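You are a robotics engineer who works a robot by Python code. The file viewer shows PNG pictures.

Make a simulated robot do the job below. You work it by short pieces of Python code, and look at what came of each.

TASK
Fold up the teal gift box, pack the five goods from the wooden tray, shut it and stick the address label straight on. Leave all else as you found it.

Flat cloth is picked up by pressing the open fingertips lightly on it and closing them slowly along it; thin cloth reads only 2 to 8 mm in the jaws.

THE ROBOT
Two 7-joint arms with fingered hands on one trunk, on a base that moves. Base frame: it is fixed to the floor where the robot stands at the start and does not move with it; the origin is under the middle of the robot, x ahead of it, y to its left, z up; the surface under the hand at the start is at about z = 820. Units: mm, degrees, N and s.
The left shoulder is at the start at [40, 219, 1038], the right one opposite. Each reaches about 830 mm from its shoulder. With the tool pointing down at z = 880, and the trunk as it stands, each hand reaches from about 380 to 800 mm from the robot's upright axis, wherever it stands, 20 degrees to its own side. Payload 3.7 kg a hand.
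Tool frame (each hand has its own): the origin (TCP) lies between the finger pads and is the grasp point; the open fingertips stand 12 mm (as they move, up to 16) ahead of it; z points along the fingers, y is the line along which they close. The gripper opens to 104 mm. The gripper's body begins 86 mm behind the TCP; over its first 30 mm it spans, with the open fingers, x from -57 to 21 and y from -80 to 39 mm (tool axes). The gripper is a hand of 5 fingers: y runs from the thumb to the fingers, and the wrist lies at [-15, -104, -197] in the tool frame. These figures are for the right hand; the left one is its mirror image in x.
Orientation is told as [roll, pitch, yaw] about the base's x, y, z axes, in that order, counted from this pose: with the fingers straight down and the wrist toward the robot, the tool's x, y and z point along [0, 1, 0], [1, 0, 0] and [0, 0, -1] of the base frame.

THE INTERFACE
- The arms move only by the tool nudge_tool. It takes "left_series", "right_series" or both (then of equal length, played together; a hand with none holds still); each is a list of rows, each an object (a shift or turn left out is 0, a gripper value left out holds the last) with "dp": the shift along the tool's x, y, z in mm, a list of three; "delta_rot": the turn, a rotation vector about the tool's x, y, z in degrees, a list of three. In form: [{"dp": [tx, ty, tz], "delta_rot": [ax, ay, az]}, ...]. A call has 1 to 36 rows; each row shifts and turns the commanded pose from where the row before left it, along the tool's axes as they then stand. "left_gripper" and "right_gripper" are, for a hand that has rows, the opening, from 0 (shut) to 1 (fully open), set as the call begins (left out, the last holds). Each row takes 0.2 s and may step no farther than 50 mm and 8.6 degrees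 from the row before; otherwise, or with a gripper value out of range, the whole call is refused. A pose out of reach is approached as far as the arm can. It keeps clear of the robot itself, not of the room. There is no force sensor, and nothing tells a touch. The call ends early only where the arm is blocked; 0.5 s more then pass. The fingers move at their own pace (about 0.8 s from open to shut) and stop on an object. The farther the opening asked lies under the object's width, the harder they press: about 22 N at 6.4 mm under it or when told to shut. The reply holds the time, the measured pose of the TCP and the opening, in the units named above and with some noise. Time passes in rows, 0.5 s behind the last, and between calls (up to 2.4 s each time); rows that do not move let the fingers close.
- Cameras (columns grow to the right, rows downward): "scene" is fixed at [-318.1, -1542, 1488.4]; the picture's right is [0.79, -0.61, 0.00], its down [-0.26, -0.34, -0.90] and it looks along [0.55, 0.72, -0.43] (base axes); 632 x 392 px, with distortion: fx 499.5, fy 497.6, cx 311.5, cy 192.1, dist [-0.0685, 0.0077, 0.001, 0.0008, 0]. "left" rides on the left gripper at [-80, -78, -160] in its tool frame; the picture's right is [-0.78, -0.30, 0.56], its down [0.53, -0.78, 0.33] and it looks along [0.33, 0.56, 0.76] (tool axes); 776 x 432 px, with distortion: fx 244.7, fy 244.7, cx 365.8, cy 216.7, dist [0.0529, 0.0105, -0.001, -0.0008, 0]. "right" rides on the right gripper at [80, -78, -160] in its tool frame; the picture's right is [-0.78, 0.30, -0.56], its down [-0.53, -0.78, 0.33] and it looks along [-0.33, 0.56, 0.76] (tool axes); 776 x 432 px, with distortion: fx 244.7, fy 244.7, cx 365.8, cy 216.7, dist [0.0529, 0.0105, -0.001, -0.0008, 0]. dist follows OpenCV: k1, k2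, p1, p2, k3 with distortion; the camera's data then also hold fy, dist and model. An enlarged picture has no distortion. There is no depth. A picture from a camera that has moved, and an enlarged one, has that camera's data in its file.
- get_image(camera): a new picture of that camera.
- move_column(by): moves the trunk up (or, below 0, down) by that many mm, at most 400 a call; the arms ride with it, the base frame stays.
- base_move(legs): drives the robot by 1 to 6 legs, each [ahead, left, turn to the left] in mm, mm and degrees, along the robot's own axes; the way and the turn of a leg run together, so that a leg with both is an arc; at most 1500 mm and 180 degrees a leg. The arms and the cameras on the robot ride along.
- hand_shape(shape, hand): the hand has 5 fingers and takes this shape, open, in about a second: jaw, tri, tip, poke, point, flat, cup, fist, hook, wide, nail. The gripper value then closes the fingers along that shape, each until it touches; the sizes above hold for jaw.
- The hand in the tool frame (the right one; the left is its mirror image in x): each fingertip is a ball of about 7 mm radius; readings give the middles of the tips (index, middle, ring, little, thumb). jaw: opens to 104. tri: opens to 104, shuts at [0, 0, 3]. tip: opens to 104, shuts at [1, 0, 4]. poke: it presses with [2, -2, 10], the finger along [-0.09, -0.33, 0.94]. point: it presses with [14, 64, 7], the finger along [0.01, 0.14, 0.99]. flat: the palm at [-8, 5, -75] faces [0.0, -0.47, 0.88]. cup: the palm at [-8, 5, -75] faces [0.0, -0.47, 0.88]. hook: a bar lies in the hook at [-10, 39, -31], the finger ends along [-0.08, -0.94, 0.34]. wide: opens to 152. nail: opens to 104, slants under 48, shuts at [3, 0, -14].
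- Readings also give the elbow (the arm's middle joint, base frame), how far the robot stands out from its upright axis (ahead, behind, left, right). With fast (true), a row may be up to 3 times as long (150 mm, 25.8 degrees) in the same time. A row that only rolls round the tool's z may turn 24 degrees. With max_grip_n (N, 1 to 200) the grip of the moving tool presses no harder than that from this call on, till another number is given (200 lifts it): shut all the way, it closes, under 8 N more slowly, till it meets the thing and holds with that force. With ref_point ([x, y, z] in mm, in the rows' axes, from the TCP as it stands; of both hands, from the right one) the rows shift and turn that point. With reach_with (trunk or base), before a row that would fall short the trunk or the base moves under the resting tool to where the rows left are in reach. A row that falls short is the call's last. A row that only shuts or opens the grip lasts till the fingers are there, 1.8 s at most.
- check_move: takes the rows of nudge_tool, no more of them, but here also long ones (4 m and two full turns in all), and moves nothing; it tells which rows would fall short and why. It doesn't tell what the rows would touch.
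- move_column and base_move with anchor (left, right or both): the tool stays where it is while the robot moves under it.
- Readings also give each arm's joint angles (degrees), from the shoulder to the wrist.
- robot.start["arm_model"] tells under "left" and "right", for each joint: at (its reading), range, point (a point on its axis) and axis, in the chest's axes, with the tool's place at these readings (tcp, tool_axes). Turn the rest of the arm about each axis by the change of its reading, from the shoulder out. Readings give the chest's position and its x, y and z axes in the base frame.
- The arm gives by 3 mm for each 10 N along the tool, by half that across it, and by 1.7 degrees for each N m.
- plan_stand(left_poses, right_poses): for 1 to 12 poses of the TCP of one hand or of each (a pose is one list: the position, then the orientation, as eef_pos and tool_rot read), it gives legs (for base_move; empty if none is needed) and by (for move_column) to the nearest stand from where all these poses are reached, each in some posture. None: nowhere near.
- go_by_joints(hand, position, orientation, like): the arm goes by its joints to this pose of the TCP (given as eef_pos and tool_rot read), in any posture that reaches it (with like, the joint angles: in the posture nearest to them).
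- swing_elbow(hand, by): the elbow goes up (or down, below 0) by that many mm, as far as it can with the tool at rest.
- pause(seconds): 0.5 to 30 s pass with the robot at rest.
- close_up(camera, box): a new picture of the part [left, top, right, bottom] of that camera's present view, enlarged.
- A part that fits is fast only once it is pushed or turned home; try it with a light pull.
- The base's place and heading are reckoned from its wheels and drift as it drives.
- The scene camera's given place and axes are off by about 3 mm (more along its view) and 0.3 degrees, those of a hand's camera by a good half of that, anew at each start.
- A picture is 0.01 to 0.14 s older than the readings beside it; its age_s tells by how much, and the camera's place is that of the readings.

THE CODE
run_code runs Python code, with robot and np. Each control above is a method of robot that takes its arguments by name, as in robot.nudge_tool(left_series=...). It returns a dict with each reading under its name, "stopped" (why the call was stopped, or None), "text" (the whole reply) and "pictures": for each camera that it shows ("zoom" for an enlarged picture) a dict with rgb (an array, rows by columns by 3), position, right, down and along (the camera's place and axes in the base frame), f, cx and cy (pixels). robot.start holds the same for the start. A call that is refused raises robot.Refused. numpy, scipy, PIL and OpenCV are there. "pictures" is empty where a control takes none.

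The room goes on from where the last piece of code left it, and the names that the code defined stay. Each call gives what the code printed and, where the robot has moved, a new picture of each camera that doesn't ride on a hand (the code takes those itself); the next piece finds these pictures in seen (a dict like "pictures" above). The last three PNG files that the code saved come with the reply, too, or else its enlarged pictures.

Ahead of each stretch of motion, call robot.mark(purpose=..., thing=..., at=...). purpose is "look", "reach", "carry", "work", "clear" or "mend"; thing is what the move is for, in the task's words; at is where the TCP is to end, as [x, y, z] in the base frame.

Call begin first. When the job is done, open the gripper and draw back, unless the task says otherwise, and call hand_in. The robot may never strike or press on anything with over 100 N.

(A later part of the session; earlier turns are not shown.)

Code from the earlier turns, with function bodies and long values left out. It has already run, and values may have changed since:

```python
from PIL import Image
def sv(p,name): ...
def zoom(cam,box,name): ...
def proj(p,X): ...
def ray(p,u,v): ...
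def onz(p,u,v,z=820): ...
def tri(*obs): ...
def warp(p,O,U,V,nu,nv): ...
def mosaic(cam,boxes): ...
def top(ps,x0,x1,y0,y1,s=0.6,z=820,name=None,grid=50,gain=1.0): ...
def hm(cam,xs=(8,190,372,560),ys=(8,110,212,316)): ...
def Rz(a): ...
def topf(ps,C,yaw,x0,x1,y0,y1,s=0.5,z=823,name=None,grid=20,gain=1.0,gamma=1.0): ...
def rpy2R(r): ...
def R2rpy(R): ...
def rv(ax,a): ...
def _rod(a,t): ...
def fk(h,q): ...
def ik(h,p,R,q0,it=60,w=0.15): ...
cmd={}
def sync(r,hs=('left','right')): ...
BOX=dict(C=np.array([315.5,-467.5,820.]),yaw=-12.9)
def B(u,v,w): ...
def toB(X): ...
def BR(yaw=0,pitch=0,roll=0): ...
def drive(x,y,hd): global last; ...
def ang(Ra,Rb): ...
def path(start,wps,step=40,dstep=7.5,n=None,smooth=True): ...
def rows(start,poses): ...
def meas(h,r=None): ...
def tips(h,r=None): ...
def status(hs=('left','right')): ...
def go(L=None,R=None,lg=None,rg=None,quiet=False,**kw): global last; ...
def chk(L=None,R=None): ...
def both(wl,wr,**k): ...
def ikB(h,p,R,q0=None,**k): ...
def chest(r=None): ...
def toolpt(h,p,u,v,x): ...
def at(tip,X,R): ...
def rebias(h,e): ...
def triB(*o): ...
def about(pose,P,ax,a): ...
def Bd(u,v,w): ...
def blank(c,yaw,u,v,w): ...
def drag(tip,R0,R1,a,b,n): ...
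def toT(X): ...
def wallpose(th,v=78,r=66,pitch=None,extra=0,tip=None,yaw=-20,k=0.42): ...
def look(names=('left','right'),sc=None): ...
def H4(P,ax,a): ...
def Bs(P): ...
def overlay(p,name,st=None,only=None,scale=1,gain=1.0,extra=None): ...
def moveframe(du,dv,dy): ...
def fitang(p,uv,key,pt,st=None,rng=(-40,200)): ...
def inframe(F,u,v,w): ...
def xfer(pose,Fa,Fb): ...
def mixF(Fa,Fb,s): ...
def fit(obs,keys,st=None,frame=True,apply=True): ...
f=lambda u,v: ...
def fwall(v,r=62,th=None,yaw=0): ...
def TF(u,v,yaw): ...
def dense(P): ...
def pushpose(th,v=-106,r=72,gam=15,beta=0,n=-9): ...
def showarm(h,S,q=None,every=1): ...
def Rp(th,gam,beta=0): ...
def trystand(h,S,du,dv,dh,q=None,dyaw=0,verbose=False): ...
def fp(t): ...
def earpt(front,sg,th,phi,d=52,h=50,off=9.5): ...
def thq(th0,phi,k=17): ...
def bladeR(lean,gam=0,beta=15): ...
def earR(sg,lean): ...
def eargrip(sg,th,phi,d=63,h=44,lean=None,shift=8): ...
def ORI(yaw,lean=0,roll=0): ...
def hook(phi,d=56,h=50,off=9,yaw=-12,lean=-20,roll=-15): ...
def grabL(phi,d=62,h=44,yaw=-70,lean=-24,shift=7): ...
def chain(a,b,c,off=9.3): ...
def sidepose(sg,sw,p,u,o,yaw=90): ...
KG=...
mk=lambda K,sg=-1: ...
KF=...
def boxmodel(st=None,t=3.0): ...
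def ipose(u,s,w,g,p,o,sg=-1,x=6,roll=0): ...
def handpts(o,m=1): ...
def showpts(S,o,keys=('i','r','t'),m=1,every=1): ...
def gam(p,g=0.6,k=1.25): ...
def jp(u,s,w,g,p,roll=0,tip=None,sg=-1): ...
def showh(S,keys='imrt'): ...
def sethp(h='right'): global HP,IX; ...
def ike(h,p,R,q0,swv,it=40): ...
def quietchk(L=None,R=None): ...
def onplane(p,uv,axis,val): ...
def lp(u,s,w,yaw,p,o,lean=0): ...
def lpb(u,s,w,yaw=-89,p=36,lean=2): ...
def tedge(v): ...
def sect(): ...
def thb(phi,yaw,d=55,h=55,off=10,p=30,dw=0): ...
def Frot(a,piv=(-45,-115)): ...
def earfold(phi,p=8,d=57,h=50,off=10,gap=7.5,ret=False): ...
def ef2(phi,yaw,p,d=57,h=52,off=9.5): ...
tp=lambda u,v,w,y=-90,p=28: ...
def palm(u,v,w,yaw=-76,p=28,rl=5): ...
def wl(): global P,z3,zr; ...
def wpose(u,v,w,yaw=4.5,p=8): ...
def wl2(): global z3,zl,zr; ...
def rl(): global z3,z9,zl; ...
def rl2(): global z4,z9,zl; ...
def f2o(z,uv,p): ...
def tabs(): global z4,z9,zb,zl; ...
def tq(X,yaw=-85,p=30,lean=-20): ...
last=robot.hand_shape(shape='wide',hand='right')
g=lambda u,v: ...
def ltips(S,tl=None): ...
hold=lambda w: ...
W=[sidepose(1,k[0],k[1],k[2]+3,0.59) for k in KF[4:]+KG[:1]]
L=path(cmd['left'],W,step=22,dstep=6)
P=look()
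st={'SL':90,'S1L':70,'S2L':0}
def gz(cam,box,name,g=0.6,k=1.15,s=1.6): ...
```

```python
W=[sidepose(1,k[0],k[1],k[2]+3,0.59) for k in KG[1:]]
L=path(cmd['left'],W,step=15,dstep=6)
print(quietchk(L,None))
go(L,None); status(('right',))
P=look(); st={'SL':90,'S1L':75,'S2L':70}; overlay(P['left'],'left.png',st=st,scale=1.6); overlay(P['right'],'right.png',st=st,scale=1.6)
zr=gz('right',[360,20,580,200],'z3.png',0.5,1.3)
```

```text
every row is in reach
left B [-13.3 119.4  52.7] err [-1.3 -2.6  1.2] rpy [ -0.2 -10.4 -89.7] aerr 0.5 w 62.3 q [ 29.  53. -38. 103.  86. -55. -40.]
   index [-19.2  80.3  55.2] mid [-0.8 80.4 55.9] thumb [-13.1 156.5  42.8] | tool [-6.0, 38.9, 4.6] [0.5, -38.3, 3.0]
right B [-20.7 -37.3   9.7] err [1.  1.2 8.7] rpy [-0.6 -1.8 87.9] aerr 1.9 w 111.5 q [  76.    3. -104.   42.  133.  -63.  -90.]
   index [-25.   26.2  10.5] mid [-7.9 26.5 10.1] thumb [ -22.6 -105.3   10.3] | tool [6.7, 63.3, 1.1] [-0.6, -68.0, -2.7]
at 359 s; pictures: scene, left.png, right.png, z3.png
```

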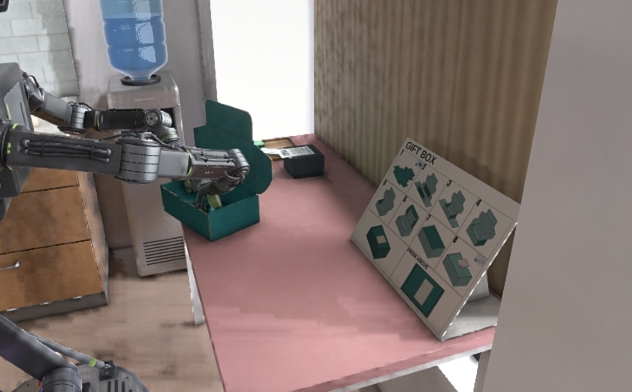

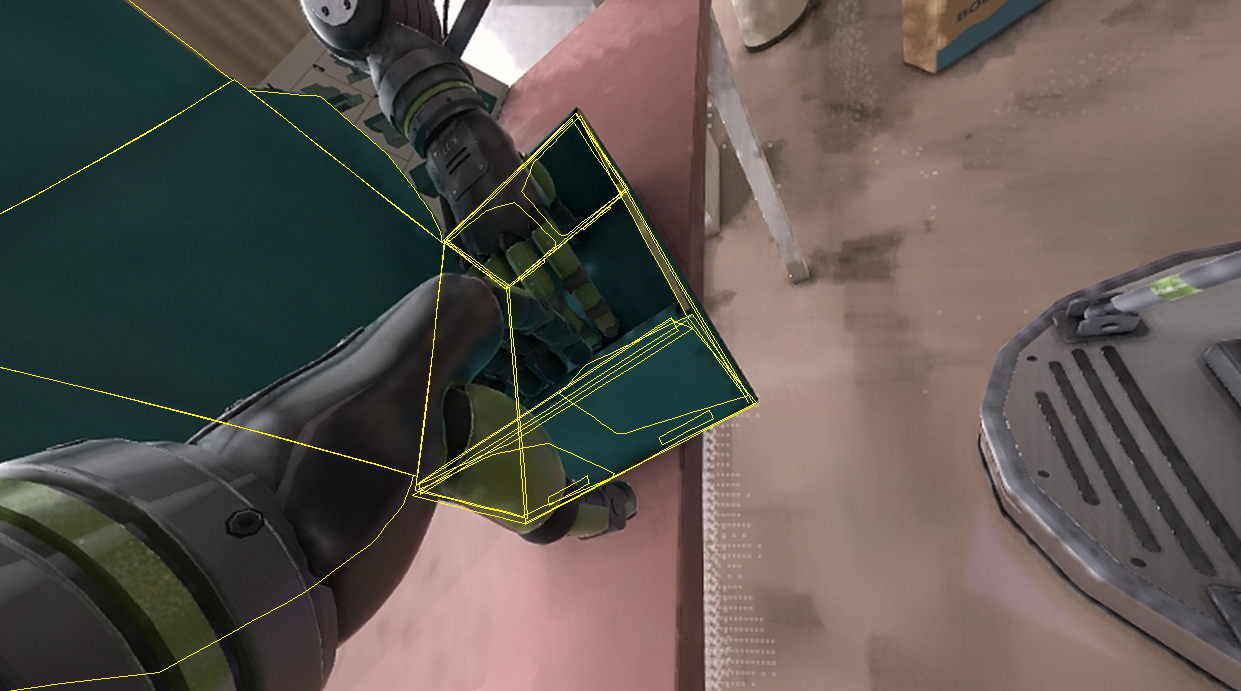

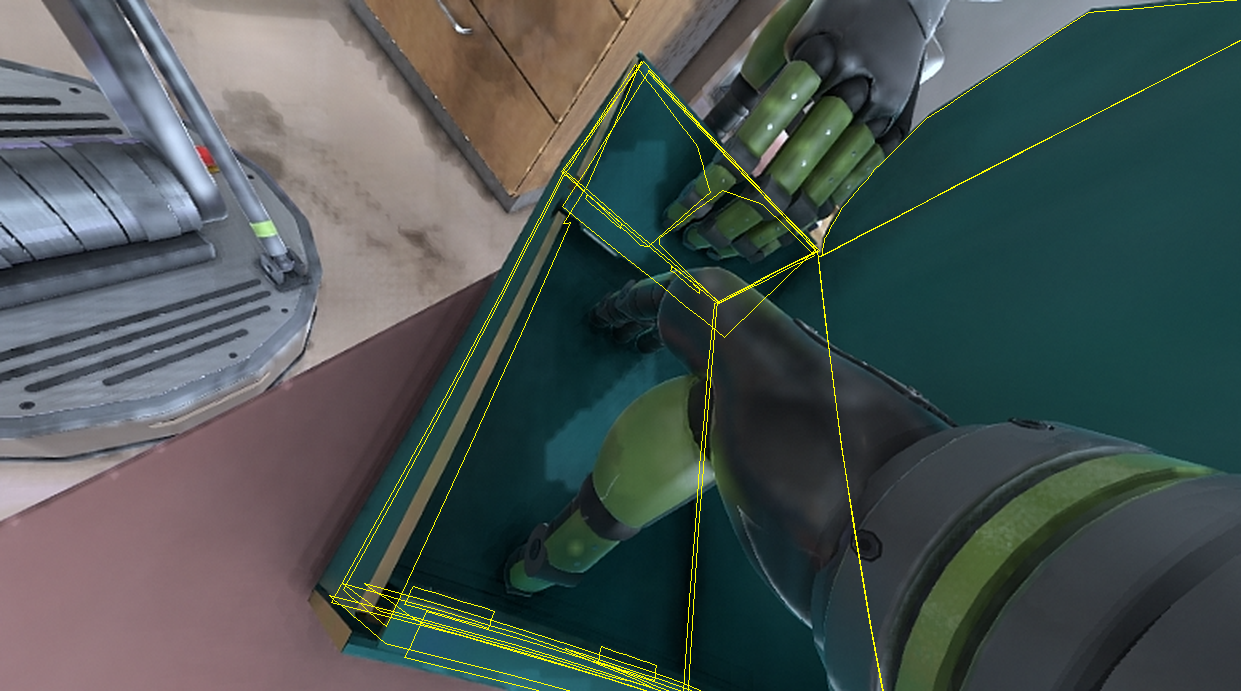

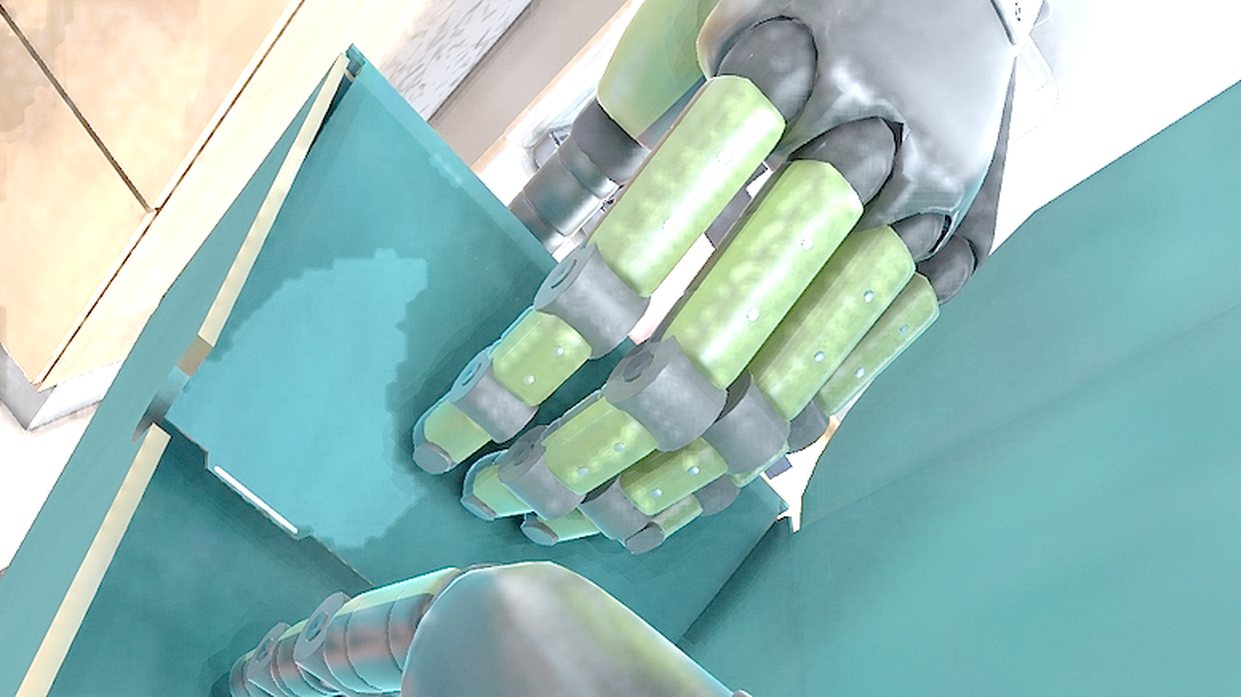

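```python
bL=np.array([-1.5,-2.5,0.7])
def pinL(u,s,w,lean=-7): return (B(*(np.array([u,s,w])-bL)),ORI(-90,lean,0))
L=path(cmd['left'],[pinL(-43,125,28)],step=14,dstep=4)
print(len(L),quietchk(L,None))
go(L,None)
go([cmd['left']],None,lg=0.02); status(('right',))
P=look(); st={'SL':90,'S1L':75,'S2L':92}; overlay(P['left'],'left.png',st=st,scale=1.6); overlay(P['right'],'right.png',st=st,scale=1.6)
zr=gz('right',[360,20,580,200],'z3.png',0.5,1.3)
```

```text
4 every row is in reach
left B [-42.1 124.2  29. ] err [-0.6 -3.3  1.7] rpy [  6.9  -0.4 -89.8] aerr 0.5 w 61.8 q [ 28.  53. -44. 113.  65. -57. -25.]
   index [-47.8  87.1  25.2] mid [-30.7  87.7  26.1] thumb [-41.3 162.5  25.8] | tool [-6.3, 37.1, 3.3] [0.5, -38.3, 3.0]
left B [-42.2 126.7  28.1] err [-0.7 -0.8  0.8] rpy [  6.8  -0.3 -89.8] aerr 0.4 w 34.8 q [ 28.  53. -44. 113.  65. -57. -25.]
   index [-47.4  93.3  23.5] mid [-30.5  94.1  26.5] thumb [-43.7 130.3  28.9] | tool [-5.9, 33.3, 4.1] [-1.4, -3.6, -1.0]
right B [-19.5 -36.3   9.7] err [2.2 2.2 8.7] rpy [-0.6 -1.8 88.1] aerr 1.9 w 112.8 q [  76.    3. -104.   42.  133.  -63.  -91.]
   index [-24.   27.2  10.5] mid [-6.7 25.9  9.6] thumb [ -21.4 -104.6   10.6] | tool [6.7, 63.3, 1.1] [-0.3, -68.2, -3.0]
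at 365 s; pictures: scene, left.png, right.png, z3.png
```

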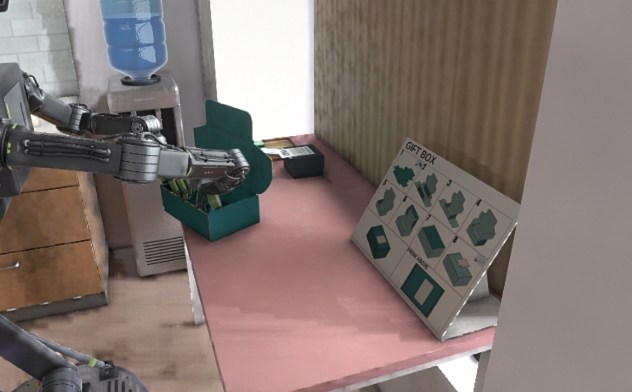

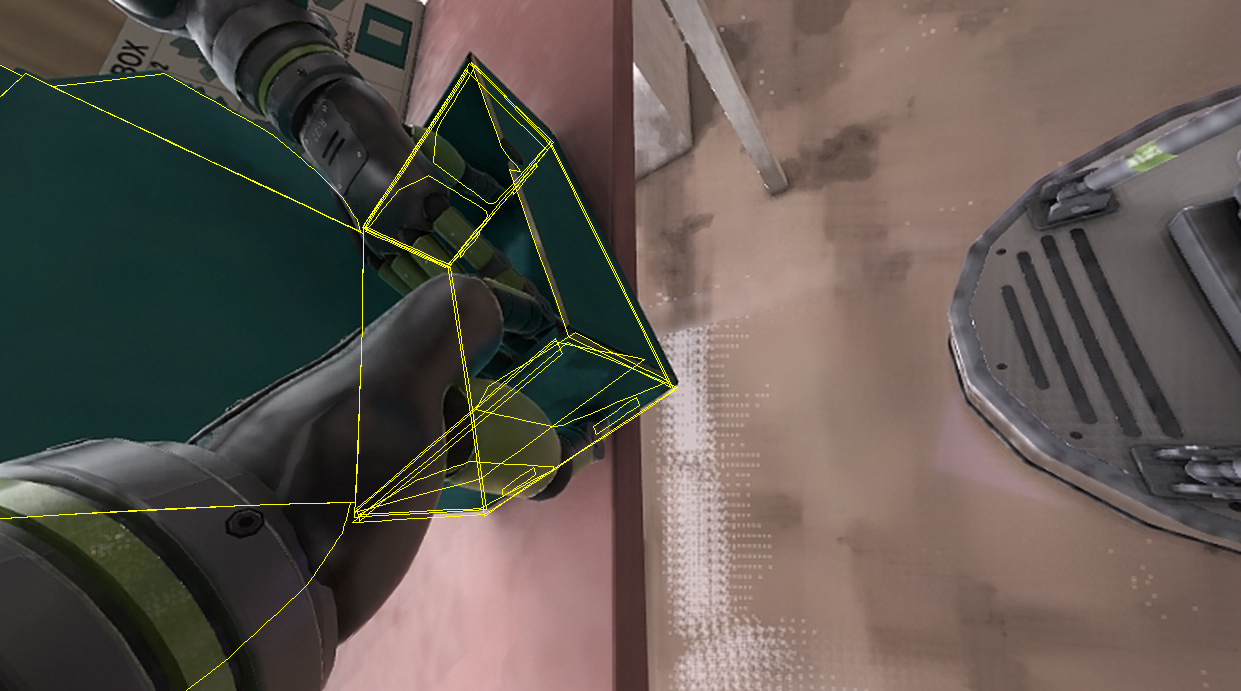

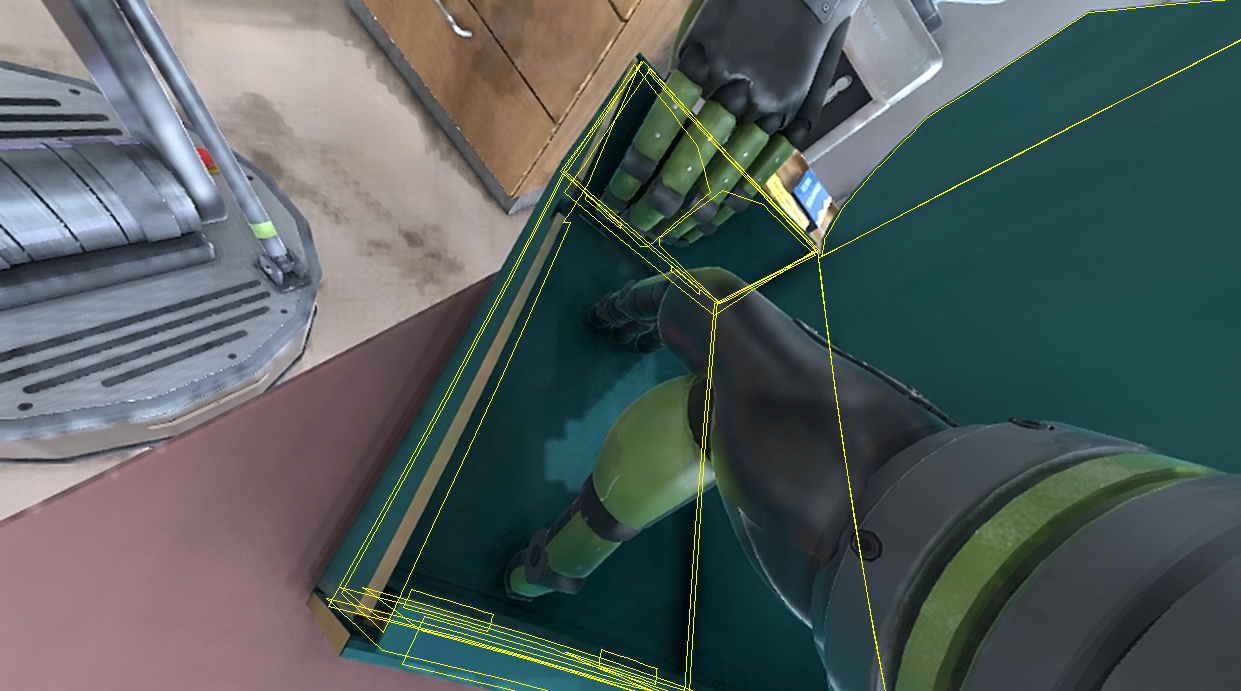

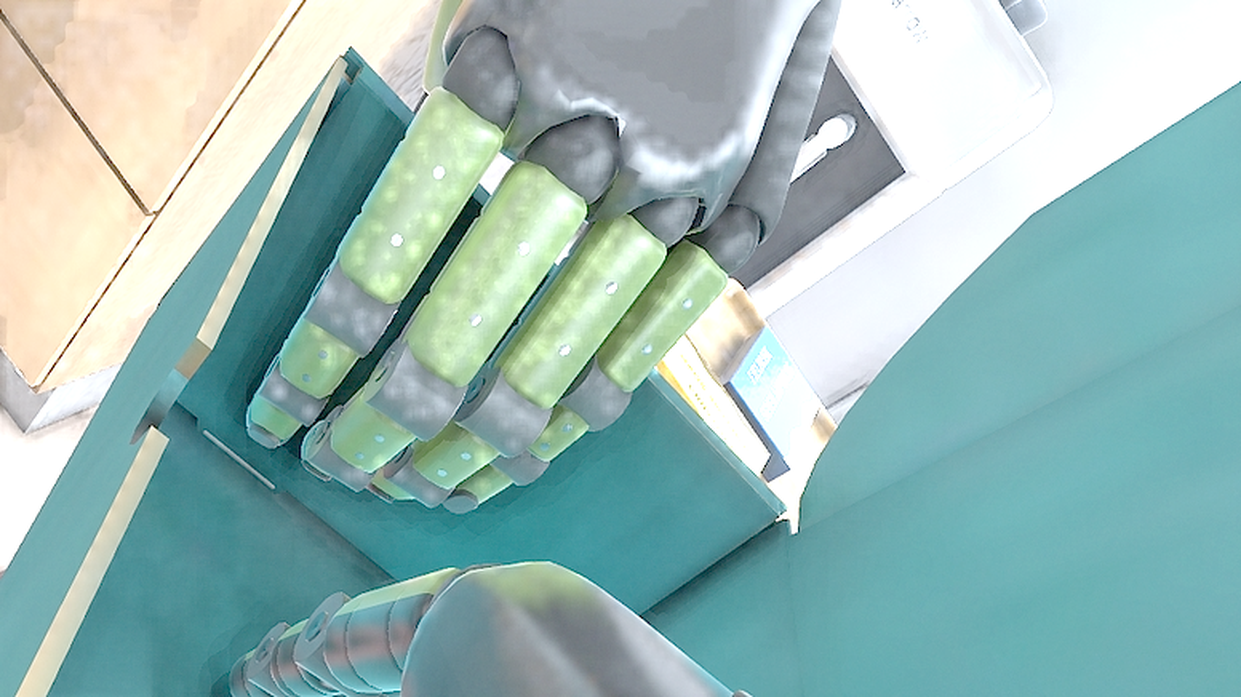

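```python
go([cmd['left']],None,lg=0.02); status(('right',))
print(last['text'][:1500])
zr=gz('right',[360,20,580,200],'z3.png',0.5,1.3)
pl=robot.get_image(camera='left')['pictures']['left']; c=proj(pl,B(-76,122,84)); print(c)
zl=gz('left',[int(c[0])-28,int(c[1])-18,int(c[0])+24,int(c[1])+12],'z1.png',0.55,1.25,1.3)
```

```text
left B [-43.3 127.2  28.1] err [-1.8 -0.3  0.8] rpy [  6.9  -0.2 -89.9] aerr 0.2 w 31.1 q [ 28.  53. -44. 113.  65. -57. -25.]
   index [-48.4  95.4  23.6] mid [-31.5  96.6  25.5] thumb [-44.8 130.2  28.1] | tool [-5.7, 31.8, 4.0] [-1.5, -3.0, -0.2]
right B [-20.6 -37.3   9. ] err [1.1 1.2 8. ] rpy [-0.6 -1.6 88.2] aerr 1.8 w 111.9 q [  76.    3. -104.   42.  133.  -63.  -90.]
   index [-25.3  26.2   9.6] mid [-7.3 27.1 10. ] thumb [ -22.7 -103.5    8.6] | tool [6.7, 63.3, 1.1] [0.0, -66.2, -1.4]
t: 365.9
left_eef_pos: [155.0, -233.4, 848.1]
left_tool_rot: [6.9, -0.2, -82.9]
left_width: 31.1
left_shape: jaw
left_fingertips: [[-5.7, 31.8, 4.0], [11.3, 30.6, 4.1], [27.3, 31.2, 0.0], [43.1, 34.3, -12.2], [-1.5, -3.0, -0.2]]
left_joint angles: [28.0, 53.0, -43.8, 112.8, 65.1, -57.1, -25.1]
left_elbow: [-16.4, 119.6, 1038.3]
right_eef_pos: [197.6, -393.9, 829.0]
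right_tool_rot: [-0.6, -1.6, 95.2]
right_width: 111.9
right_shape: wide
right_fingertips: [[6.7, 63.3, 1.1], [-11.2, 64.8, 0.9], [-28.2, 64.3, -1.9], [-42.2, 61.7, -21.8], [0.0, -66.2, -1.4]]
right_joint angles: [75.9, 3.1, -104.2, 42.1, 133.2, -63.1, -90.5]
right_elbow: [-41.3, -591.5, 1127.4]
left joints allow a turn about the tool's z of: [180.0, -140.0]
trunk travel left (down, up): [-445.0, 26.0]
robot x, y, heading: [-307.2, -271.9, -18.0]
stands out: [622.0, 311.0, 544.0, 290.0]
chest position: [-302.1, -271.8, 1208.3]
chest axes: [[0.9496, -0.3134, 0.0001], [0.3134, 0.9496, -0.0014], [0.0004, 0.0014, 1.0]]
[346.3 213.5]
at 366 s; pictures: scene, z3.png, z1.png
```

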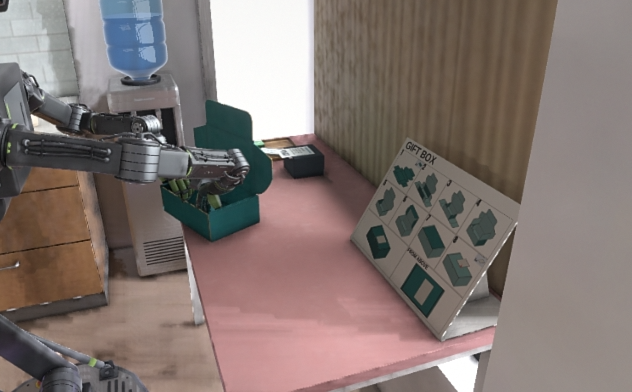

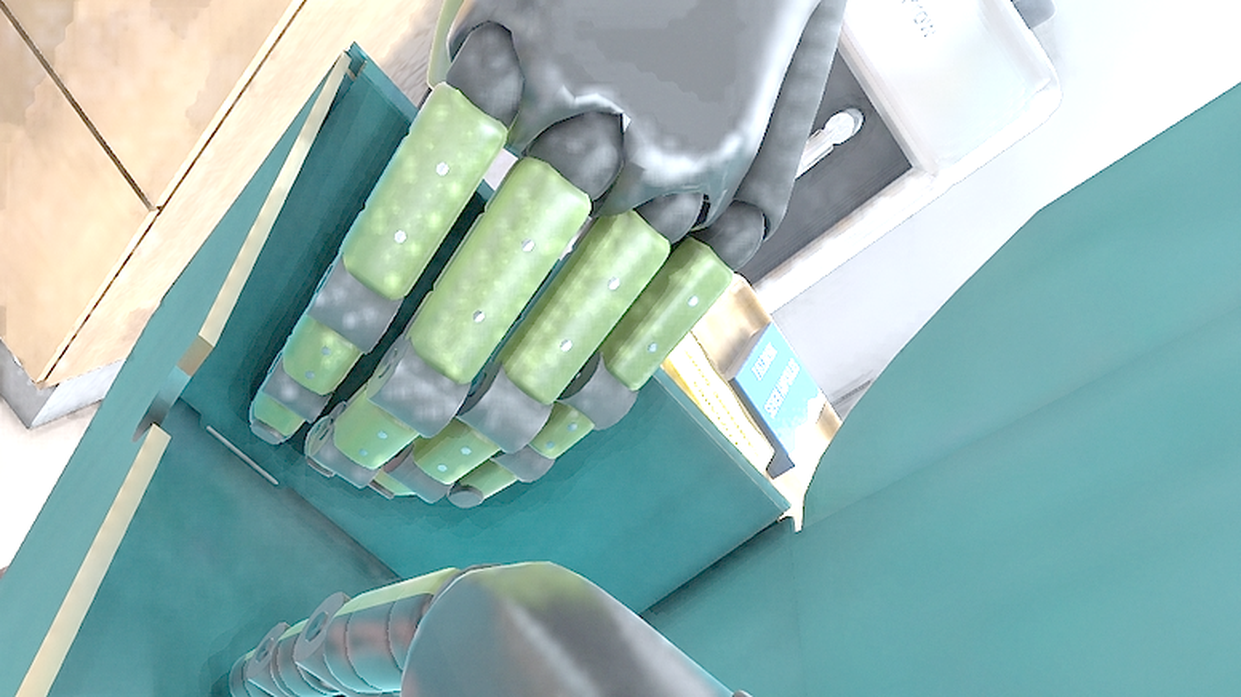

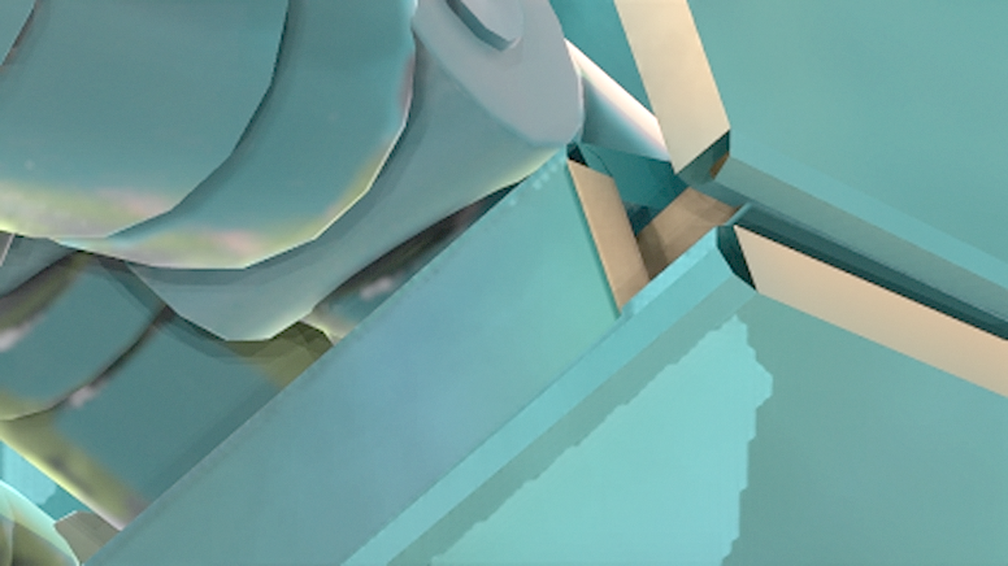

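```python
L=path(cmd['left'],[pinL(-43,125,16)],step=4)
go(L,None,lg=0.02); status(('right',)); print(last['left_fingertips'])
zr=gz('right',[360,20,580,200],'z3.png',0.5,1.3)
pl=robot.get_image(camera='left')['pictures']['left']; c=proj(pl,B(-76,122,84)); print(c)
zl=gz('left',[int(c[0])-28,int(c[1])-18,int(c[0])+24,int(c[1])+12],'z1.png',0.55,1.25,1.3)
```

```text
left B [-42.7 127.3  26.6] err [-1.2 -0.2 11.3] rpy [  7.4  -1.1 -90. ] aerr 1.2 w 31.3 q [ 27.  53. -44. 112.  65. -56. -26.]
   index [-47.9  95.9  22.9] mid [-31.2  96.2  26.6] thumb [-44.2 130.3  26.5] | tool [-5.7, 31.3, 3.6] [-1.5, -3.0, -0.2]
right B [-21.4 -35.9  10.6] err [0.3 2.6 9.6] rpy [-0.9 -1.4 87.8] aerr 1.7 w 110.8 q [  76.    3. -104.   42.  133.  -63.  -90.]
   index [-25.7  27.6  10.9] mid [-6.6 26.1 10.3] thumb [-24.2 -98.4   9.2] | tool [6.7, 63.3, 1.1] [0.4, -62.6, -0.1]
[[-5.7, 31.3, 3.6], [11.3, 31.1, 2.1], [27.3, 30.0, 0.0], [41.8, 32.5, -12.1], [-1.5, -3.0, -0.2]]
[341.4 210.9]
at 367 s; pictures: scene, z3.png, z1.png
```

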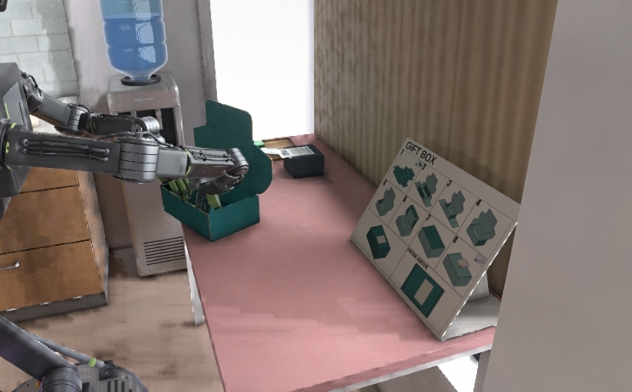

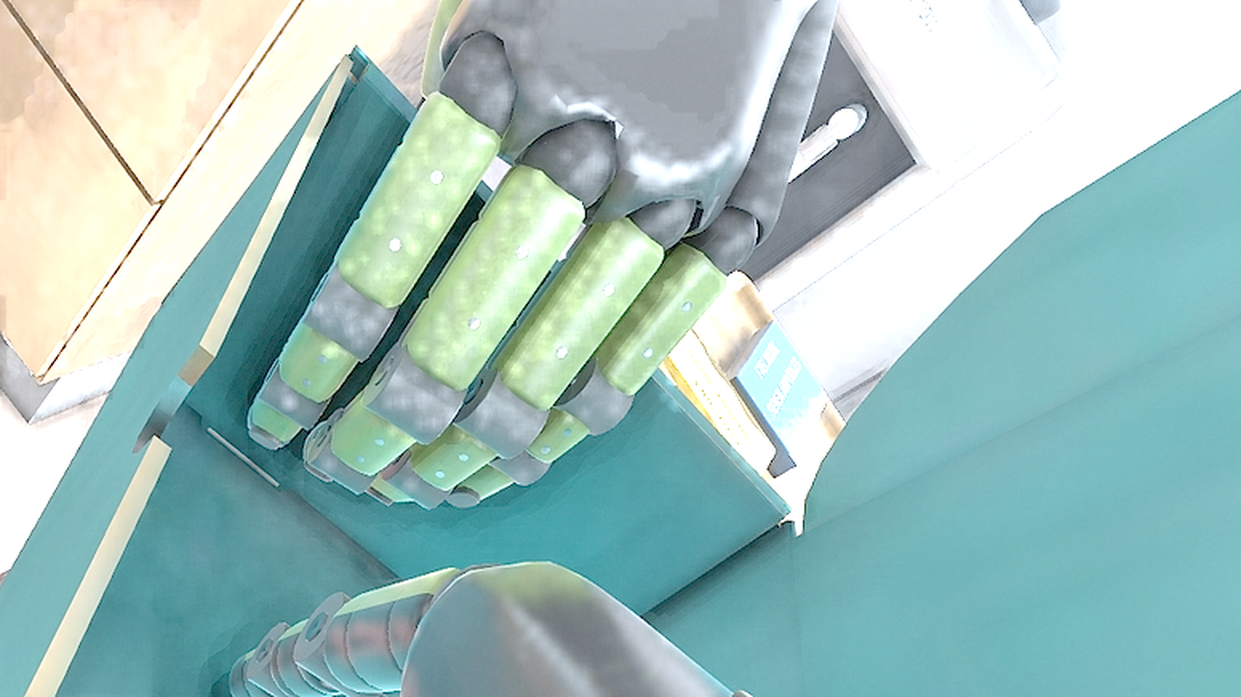

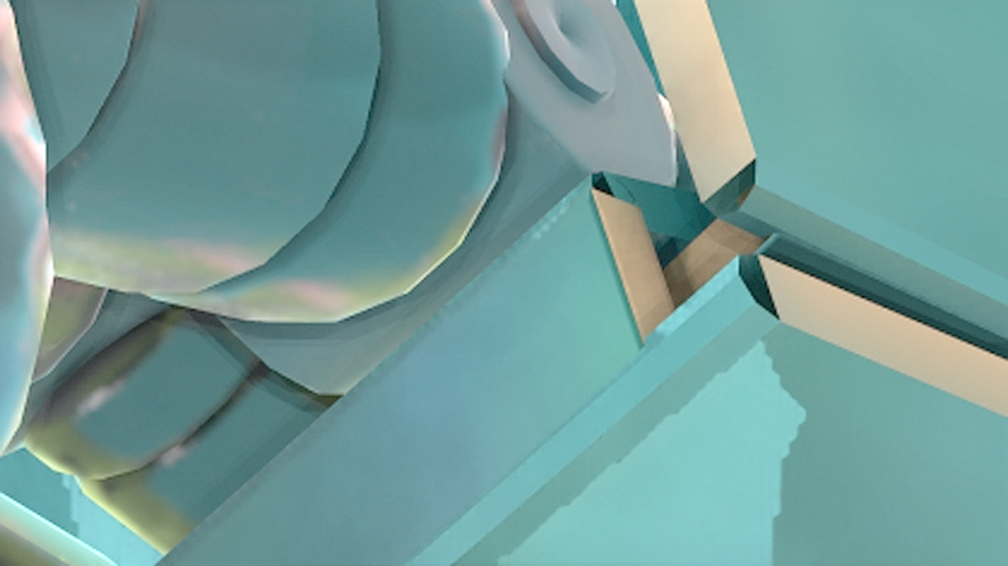

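```python
s=1.3
for nm,uv in [('strip top H2',(597,190)),('strip bot H2',(640,208)),('strip bot H1',(675,315)),('strip top H1',(645,345)),('inner top',(590,174)),('inner ..',(612,190))]:
    print(nm,onplane(zl,(uv[0]/s,uv[1]/s),0,-76).round(1))
for nm,uv in [('wall top in',(742,256)),('wall in2',(760,256)),('wall out2',(778,320)),('wall top out',(742,285))]:
    print(nm,onplane(zl,(uv[0]/s,uv[1]/s),0,-80).round(1))
s=1.6
for nm,uv in [('rib f',(210,430)),('rib b',(278,486))]: print(nm,onplane(zr,(uv[0]/s,uv[1]/s),2,4).round(1))
for nm,uv in [('panel corner',(190,403)),('panel edge',(388,580))]: print(nm,onplane(zr,(uv[0]/s,uv[1]/s),2,6).round(1))
z2=gz('right',[372,115,432,160],'z3.png',0.5,1.4)
```

```text
strip top H2 [-76. 113.  79.]
strip bot H2 [-76.  112.9  77. ]
strip bot H1 [-76.  117.5  77. ]
strip top H1 [-76.  119.6  79. ]
inner top [-76.  112.3  79.1]
inner .. [-76.  112.7  78.2]
wall top in [-80.  118.7  78.2]
wall in2 [-80.  118.3  77.3]
wall out2 [-80.  121.   77.5]
wall top out [-80.  120.1  78.7]
rib f [-57.2 100.2   4. ]
rib b [-33.3  99.9   4. ]
panel corner [-65.7 101.1   6. ]
panel edge [ 7.9 95.6  6. ]
at 367 s; pictures: z3.png
```

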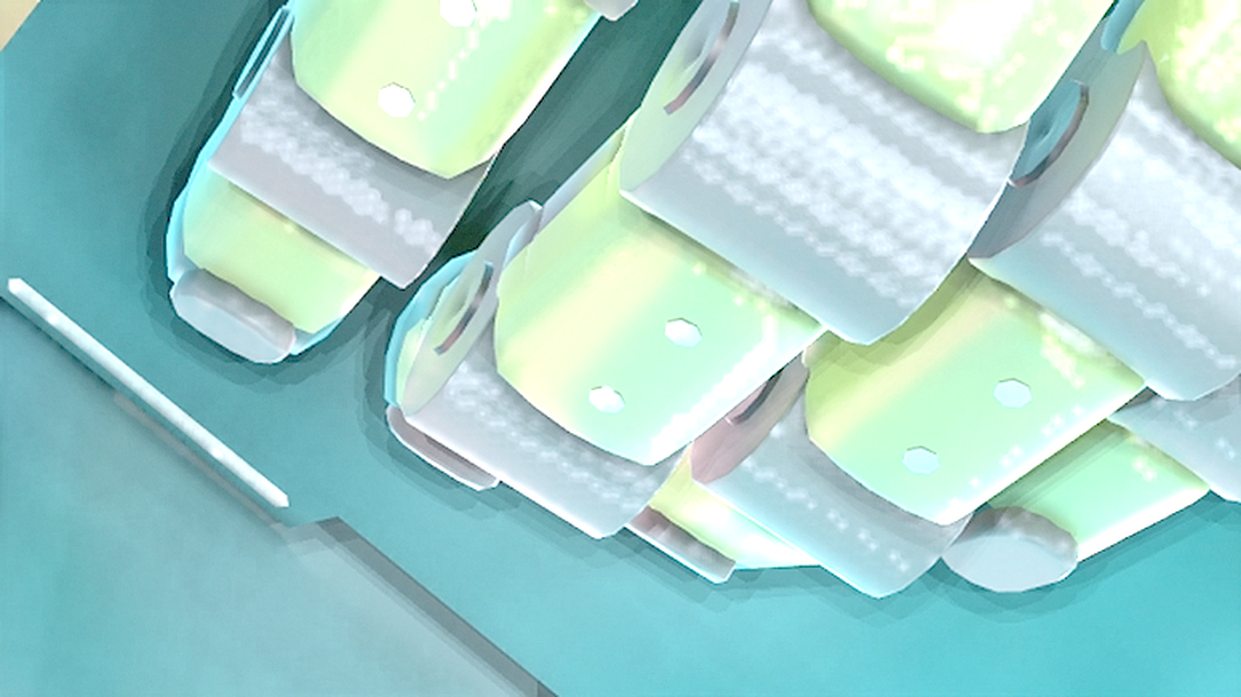

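```python
S0=pinL(-43,126,29)
S1=about(S0,B(-43,126,27),Bd(1,0,0),-11)
print(toB(S1[0]),R2rpy(Rz(-BOX['yaw'])@S1[1])); print(ltips(S0),ltips(S1))
assert ltips(S1)[0][2]>ltips(S0)[0][2]+3
L=path(cmd['left'],[S0],step=7)+path(S0,[S1],dstep=2.5)
go(L,None,lg=0.02); status(('right',)); print(last['left_fingertips'])
zr=gz('right',[360,20,580,200],'z3.png',0.5,1.3)
pl=robot.get_image(camera='left')['pictures']['left']; c=proj(pl,B(-76,118,80)); print(c)
zl=gz('left',[int(c[0])-26,int(c[1])-15,int(c[0])+26,int(c[1])+15],'z1.png',0.55,1.25,1.3)
```

```text
[-41.5 128.7  27.8] [  7. -11. -90.]
[[-46.7  97.2  24. ]
 [-30.   97.4  27.6]
 [-14.4  98.5  31.6]
 [ -1.5  96.   45.4]
 [-43.  131.5  28.3]] [[-46.7  97.2  29.6]
 [-30.   98.   33. ]
 [-14.4  99.9  36.8]
 [ -1.5 100.1  50.8]
 [-43.  131.6  27.2]]
left B [-43.1 130.   26.3] err [-1.6  1.3 -1.5] rpy [  6.6 -10.5 -89.9] aerr 0.6 w 19.3 q [ 20.  57. -40. 112.  75. -44. -35.]
   index [-47.9 107.1  26.7] mid [-31.6 105.9  28.9] thumb [-44.  128.4  26.5] | tool [-5.3, 22.6, 3.2] [-0.9, 1.6, 0.0]
right B [-19.8 -39.4  10.8] err [ 1.9 -0.9  9.8] rpy [-0.5 -1.5 88. ] aerr 1.6 w 112.6 q [  76.    3. -104.   42.  133.  -63.  -90.]
   index [-24.3  24.1  11.3] mid [-6.3 23.1 10.7] thumb [ -21.4 -102.7   10.4] | tool [6.7, 63.3, 1.1] [-0.6, -63.3, -1.3]
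[[-5.3, 22.6, 3.2], [11.1, 24.2, 3.1], [28.1, 24.7, 0.0], [41.9, 30.1, -12.3], [-0.9, 1.6, 0.0]]
[346.4 195.5]
at 369 s; pictures: scene, z3.png, z1.png
```

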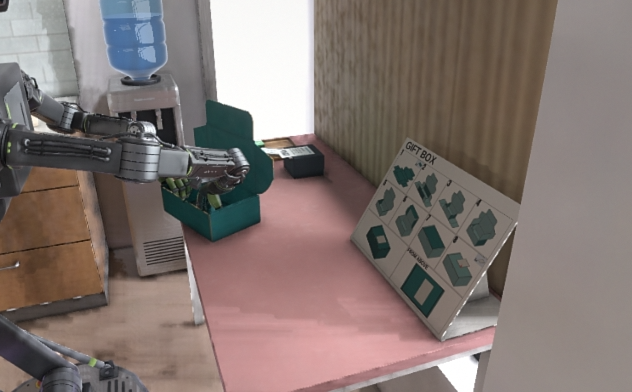

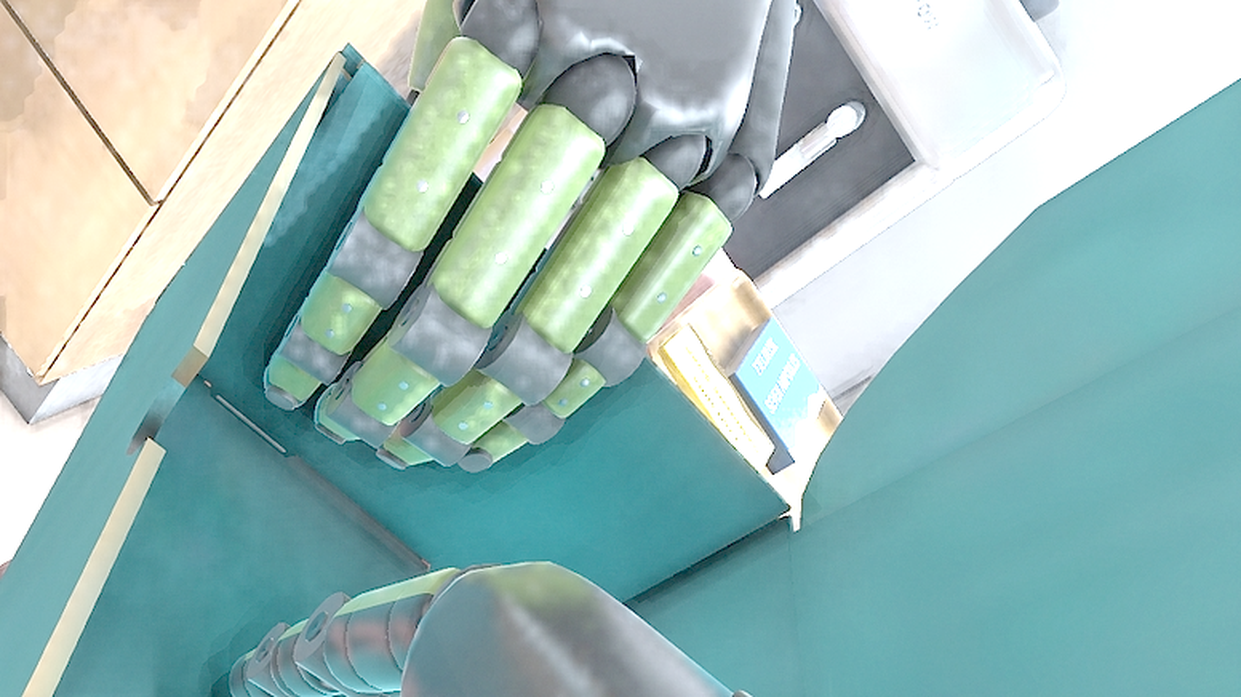

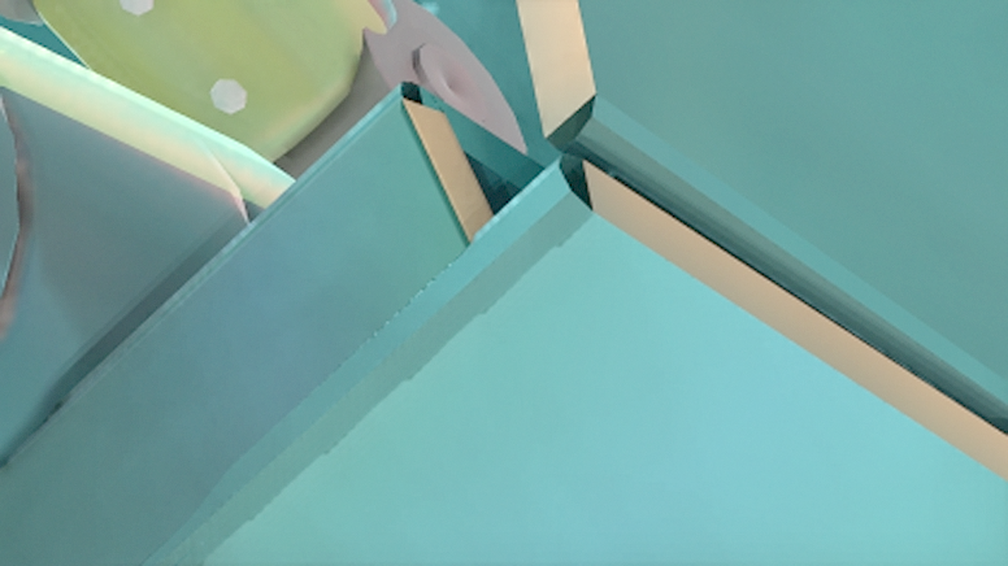

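```python
s=1.3
for nm,uv in [('strip top H2',(405,99)),('strip bot H2',(442,113)),('strip top H1',(471,243))]:
    print(nm,onplane(zl,(uv[0]/s,uv[1]/s),0,-76).round(1))
for nm,uv in [('wall top in',(562,156)),('wall in2',(583,160)),('wall out2',(594,210)),('wall top out',(565,180))]:
    print(nm,onplane(zl,(uv[0]/s,uv[1]/s),0,-80).round(1))
z2=gz('right',[372,110,432,150],'z3.png',0.5,1.4)
z4=gz('right',[410,135,470,175],'z2.png',0.5,1.4)
```

```text
strip top H2 [-76.  110.6  83.7]
strip bot H2 [-76.  110.   81.9]
strip top H1 [-76.  116.6  81.6]
wall top in [-80.  115.5  81. ]
wall in2 [-80.  114.9  79.9]
wall out2 [-80.  117.5  79.9]
wall top out [-80.  116.8  81.1]
at 369 s; pictures: z3.png, z2.png
```

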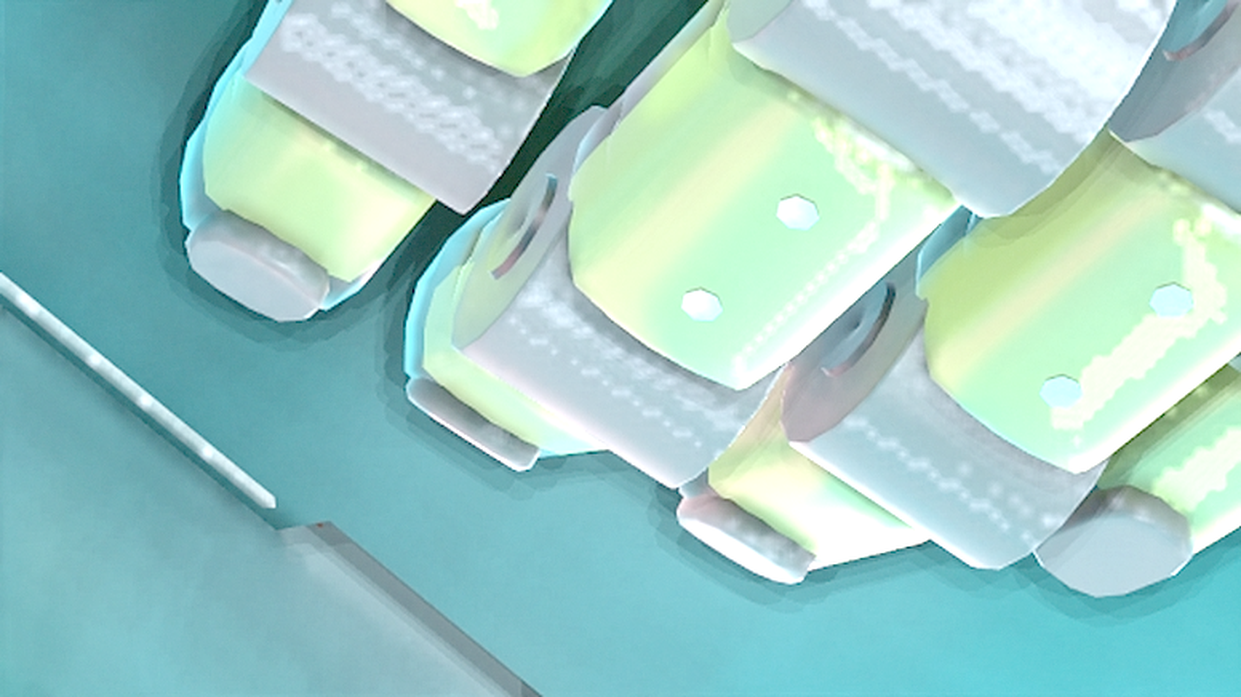

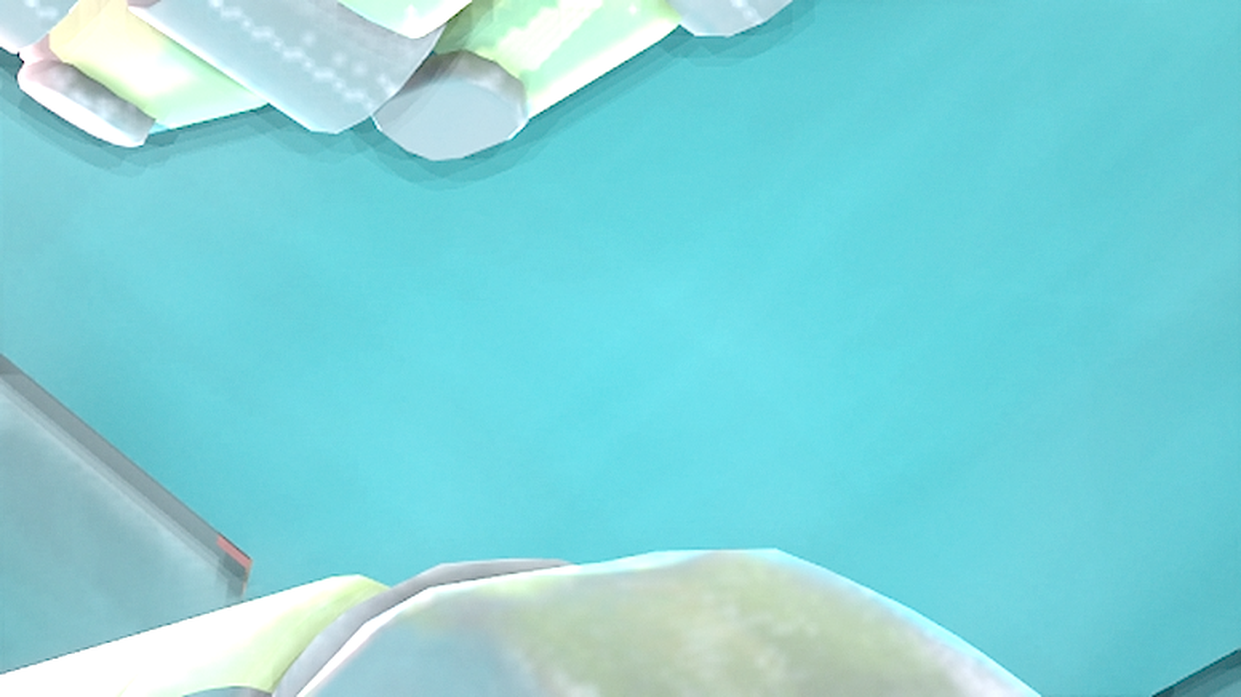

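```python
S2=about(S1,B(-43,125,27),Bd(1,0,0),-4)
L=path(S1,[S2],dstep=2)+[S2]*2
go(L,None,lg=0.02); status(('right',)); print(last['left_fingertips'])
z2=gz('right',[366,105,456,165],'z3.png',0.5,1.4)
pl=robot.get_image(camera='left')['pictures']['left']; c=proj(pl,B(-76,116,81)); print(c)
zl=gz('left',[int(c[0])-26,int(c[1])-15,int(c[0])+26,int(c[1])+15],'z1.png',0.55,1.25,1.3)
```

```text
left B [-43.  128.6  27.4] err [-1.5 -0.2 -0.1] rpy [  6.8 -13.4 -89.7] aerr 1.6 w 17.6 q [ 18.  58. -39. 111.  79. -40. -39.]
   index [-48.7 105.8  29.3] mid [-31.7 105.8  31.7] thumb [-43.9 127.   27.7] | tool [-6.1, 22.6, 2.7] [-0.9, 1.6, 0.0]
right B [-19.5 -39.6  10.6] err [ 2.2 -1.2  9.6] rpy [-0.6 -1.4 87.9] aerr 1.5 w 111.8 q [  76.    3. -104.   42.  133.  -63.  -90.]
   index [-23.8  23.9  11. ] mid [-6.  23.1 11. ] thumb [ -21.2 -102.9   10.4] | tool [6.7, 63.3, 1.1] [-0.6, -63.3, -1.3]
[[-6.1, 22.6, 2.7], [11.0, 23.2, 2.4], [27.1, 24.1, 0.2], [42.0, 29.0, -11.7], [-0.9, 1.6, 0.0]]
[347.3 191.8]
at 370 s; pictures: scene, z3.png, z1.png
```

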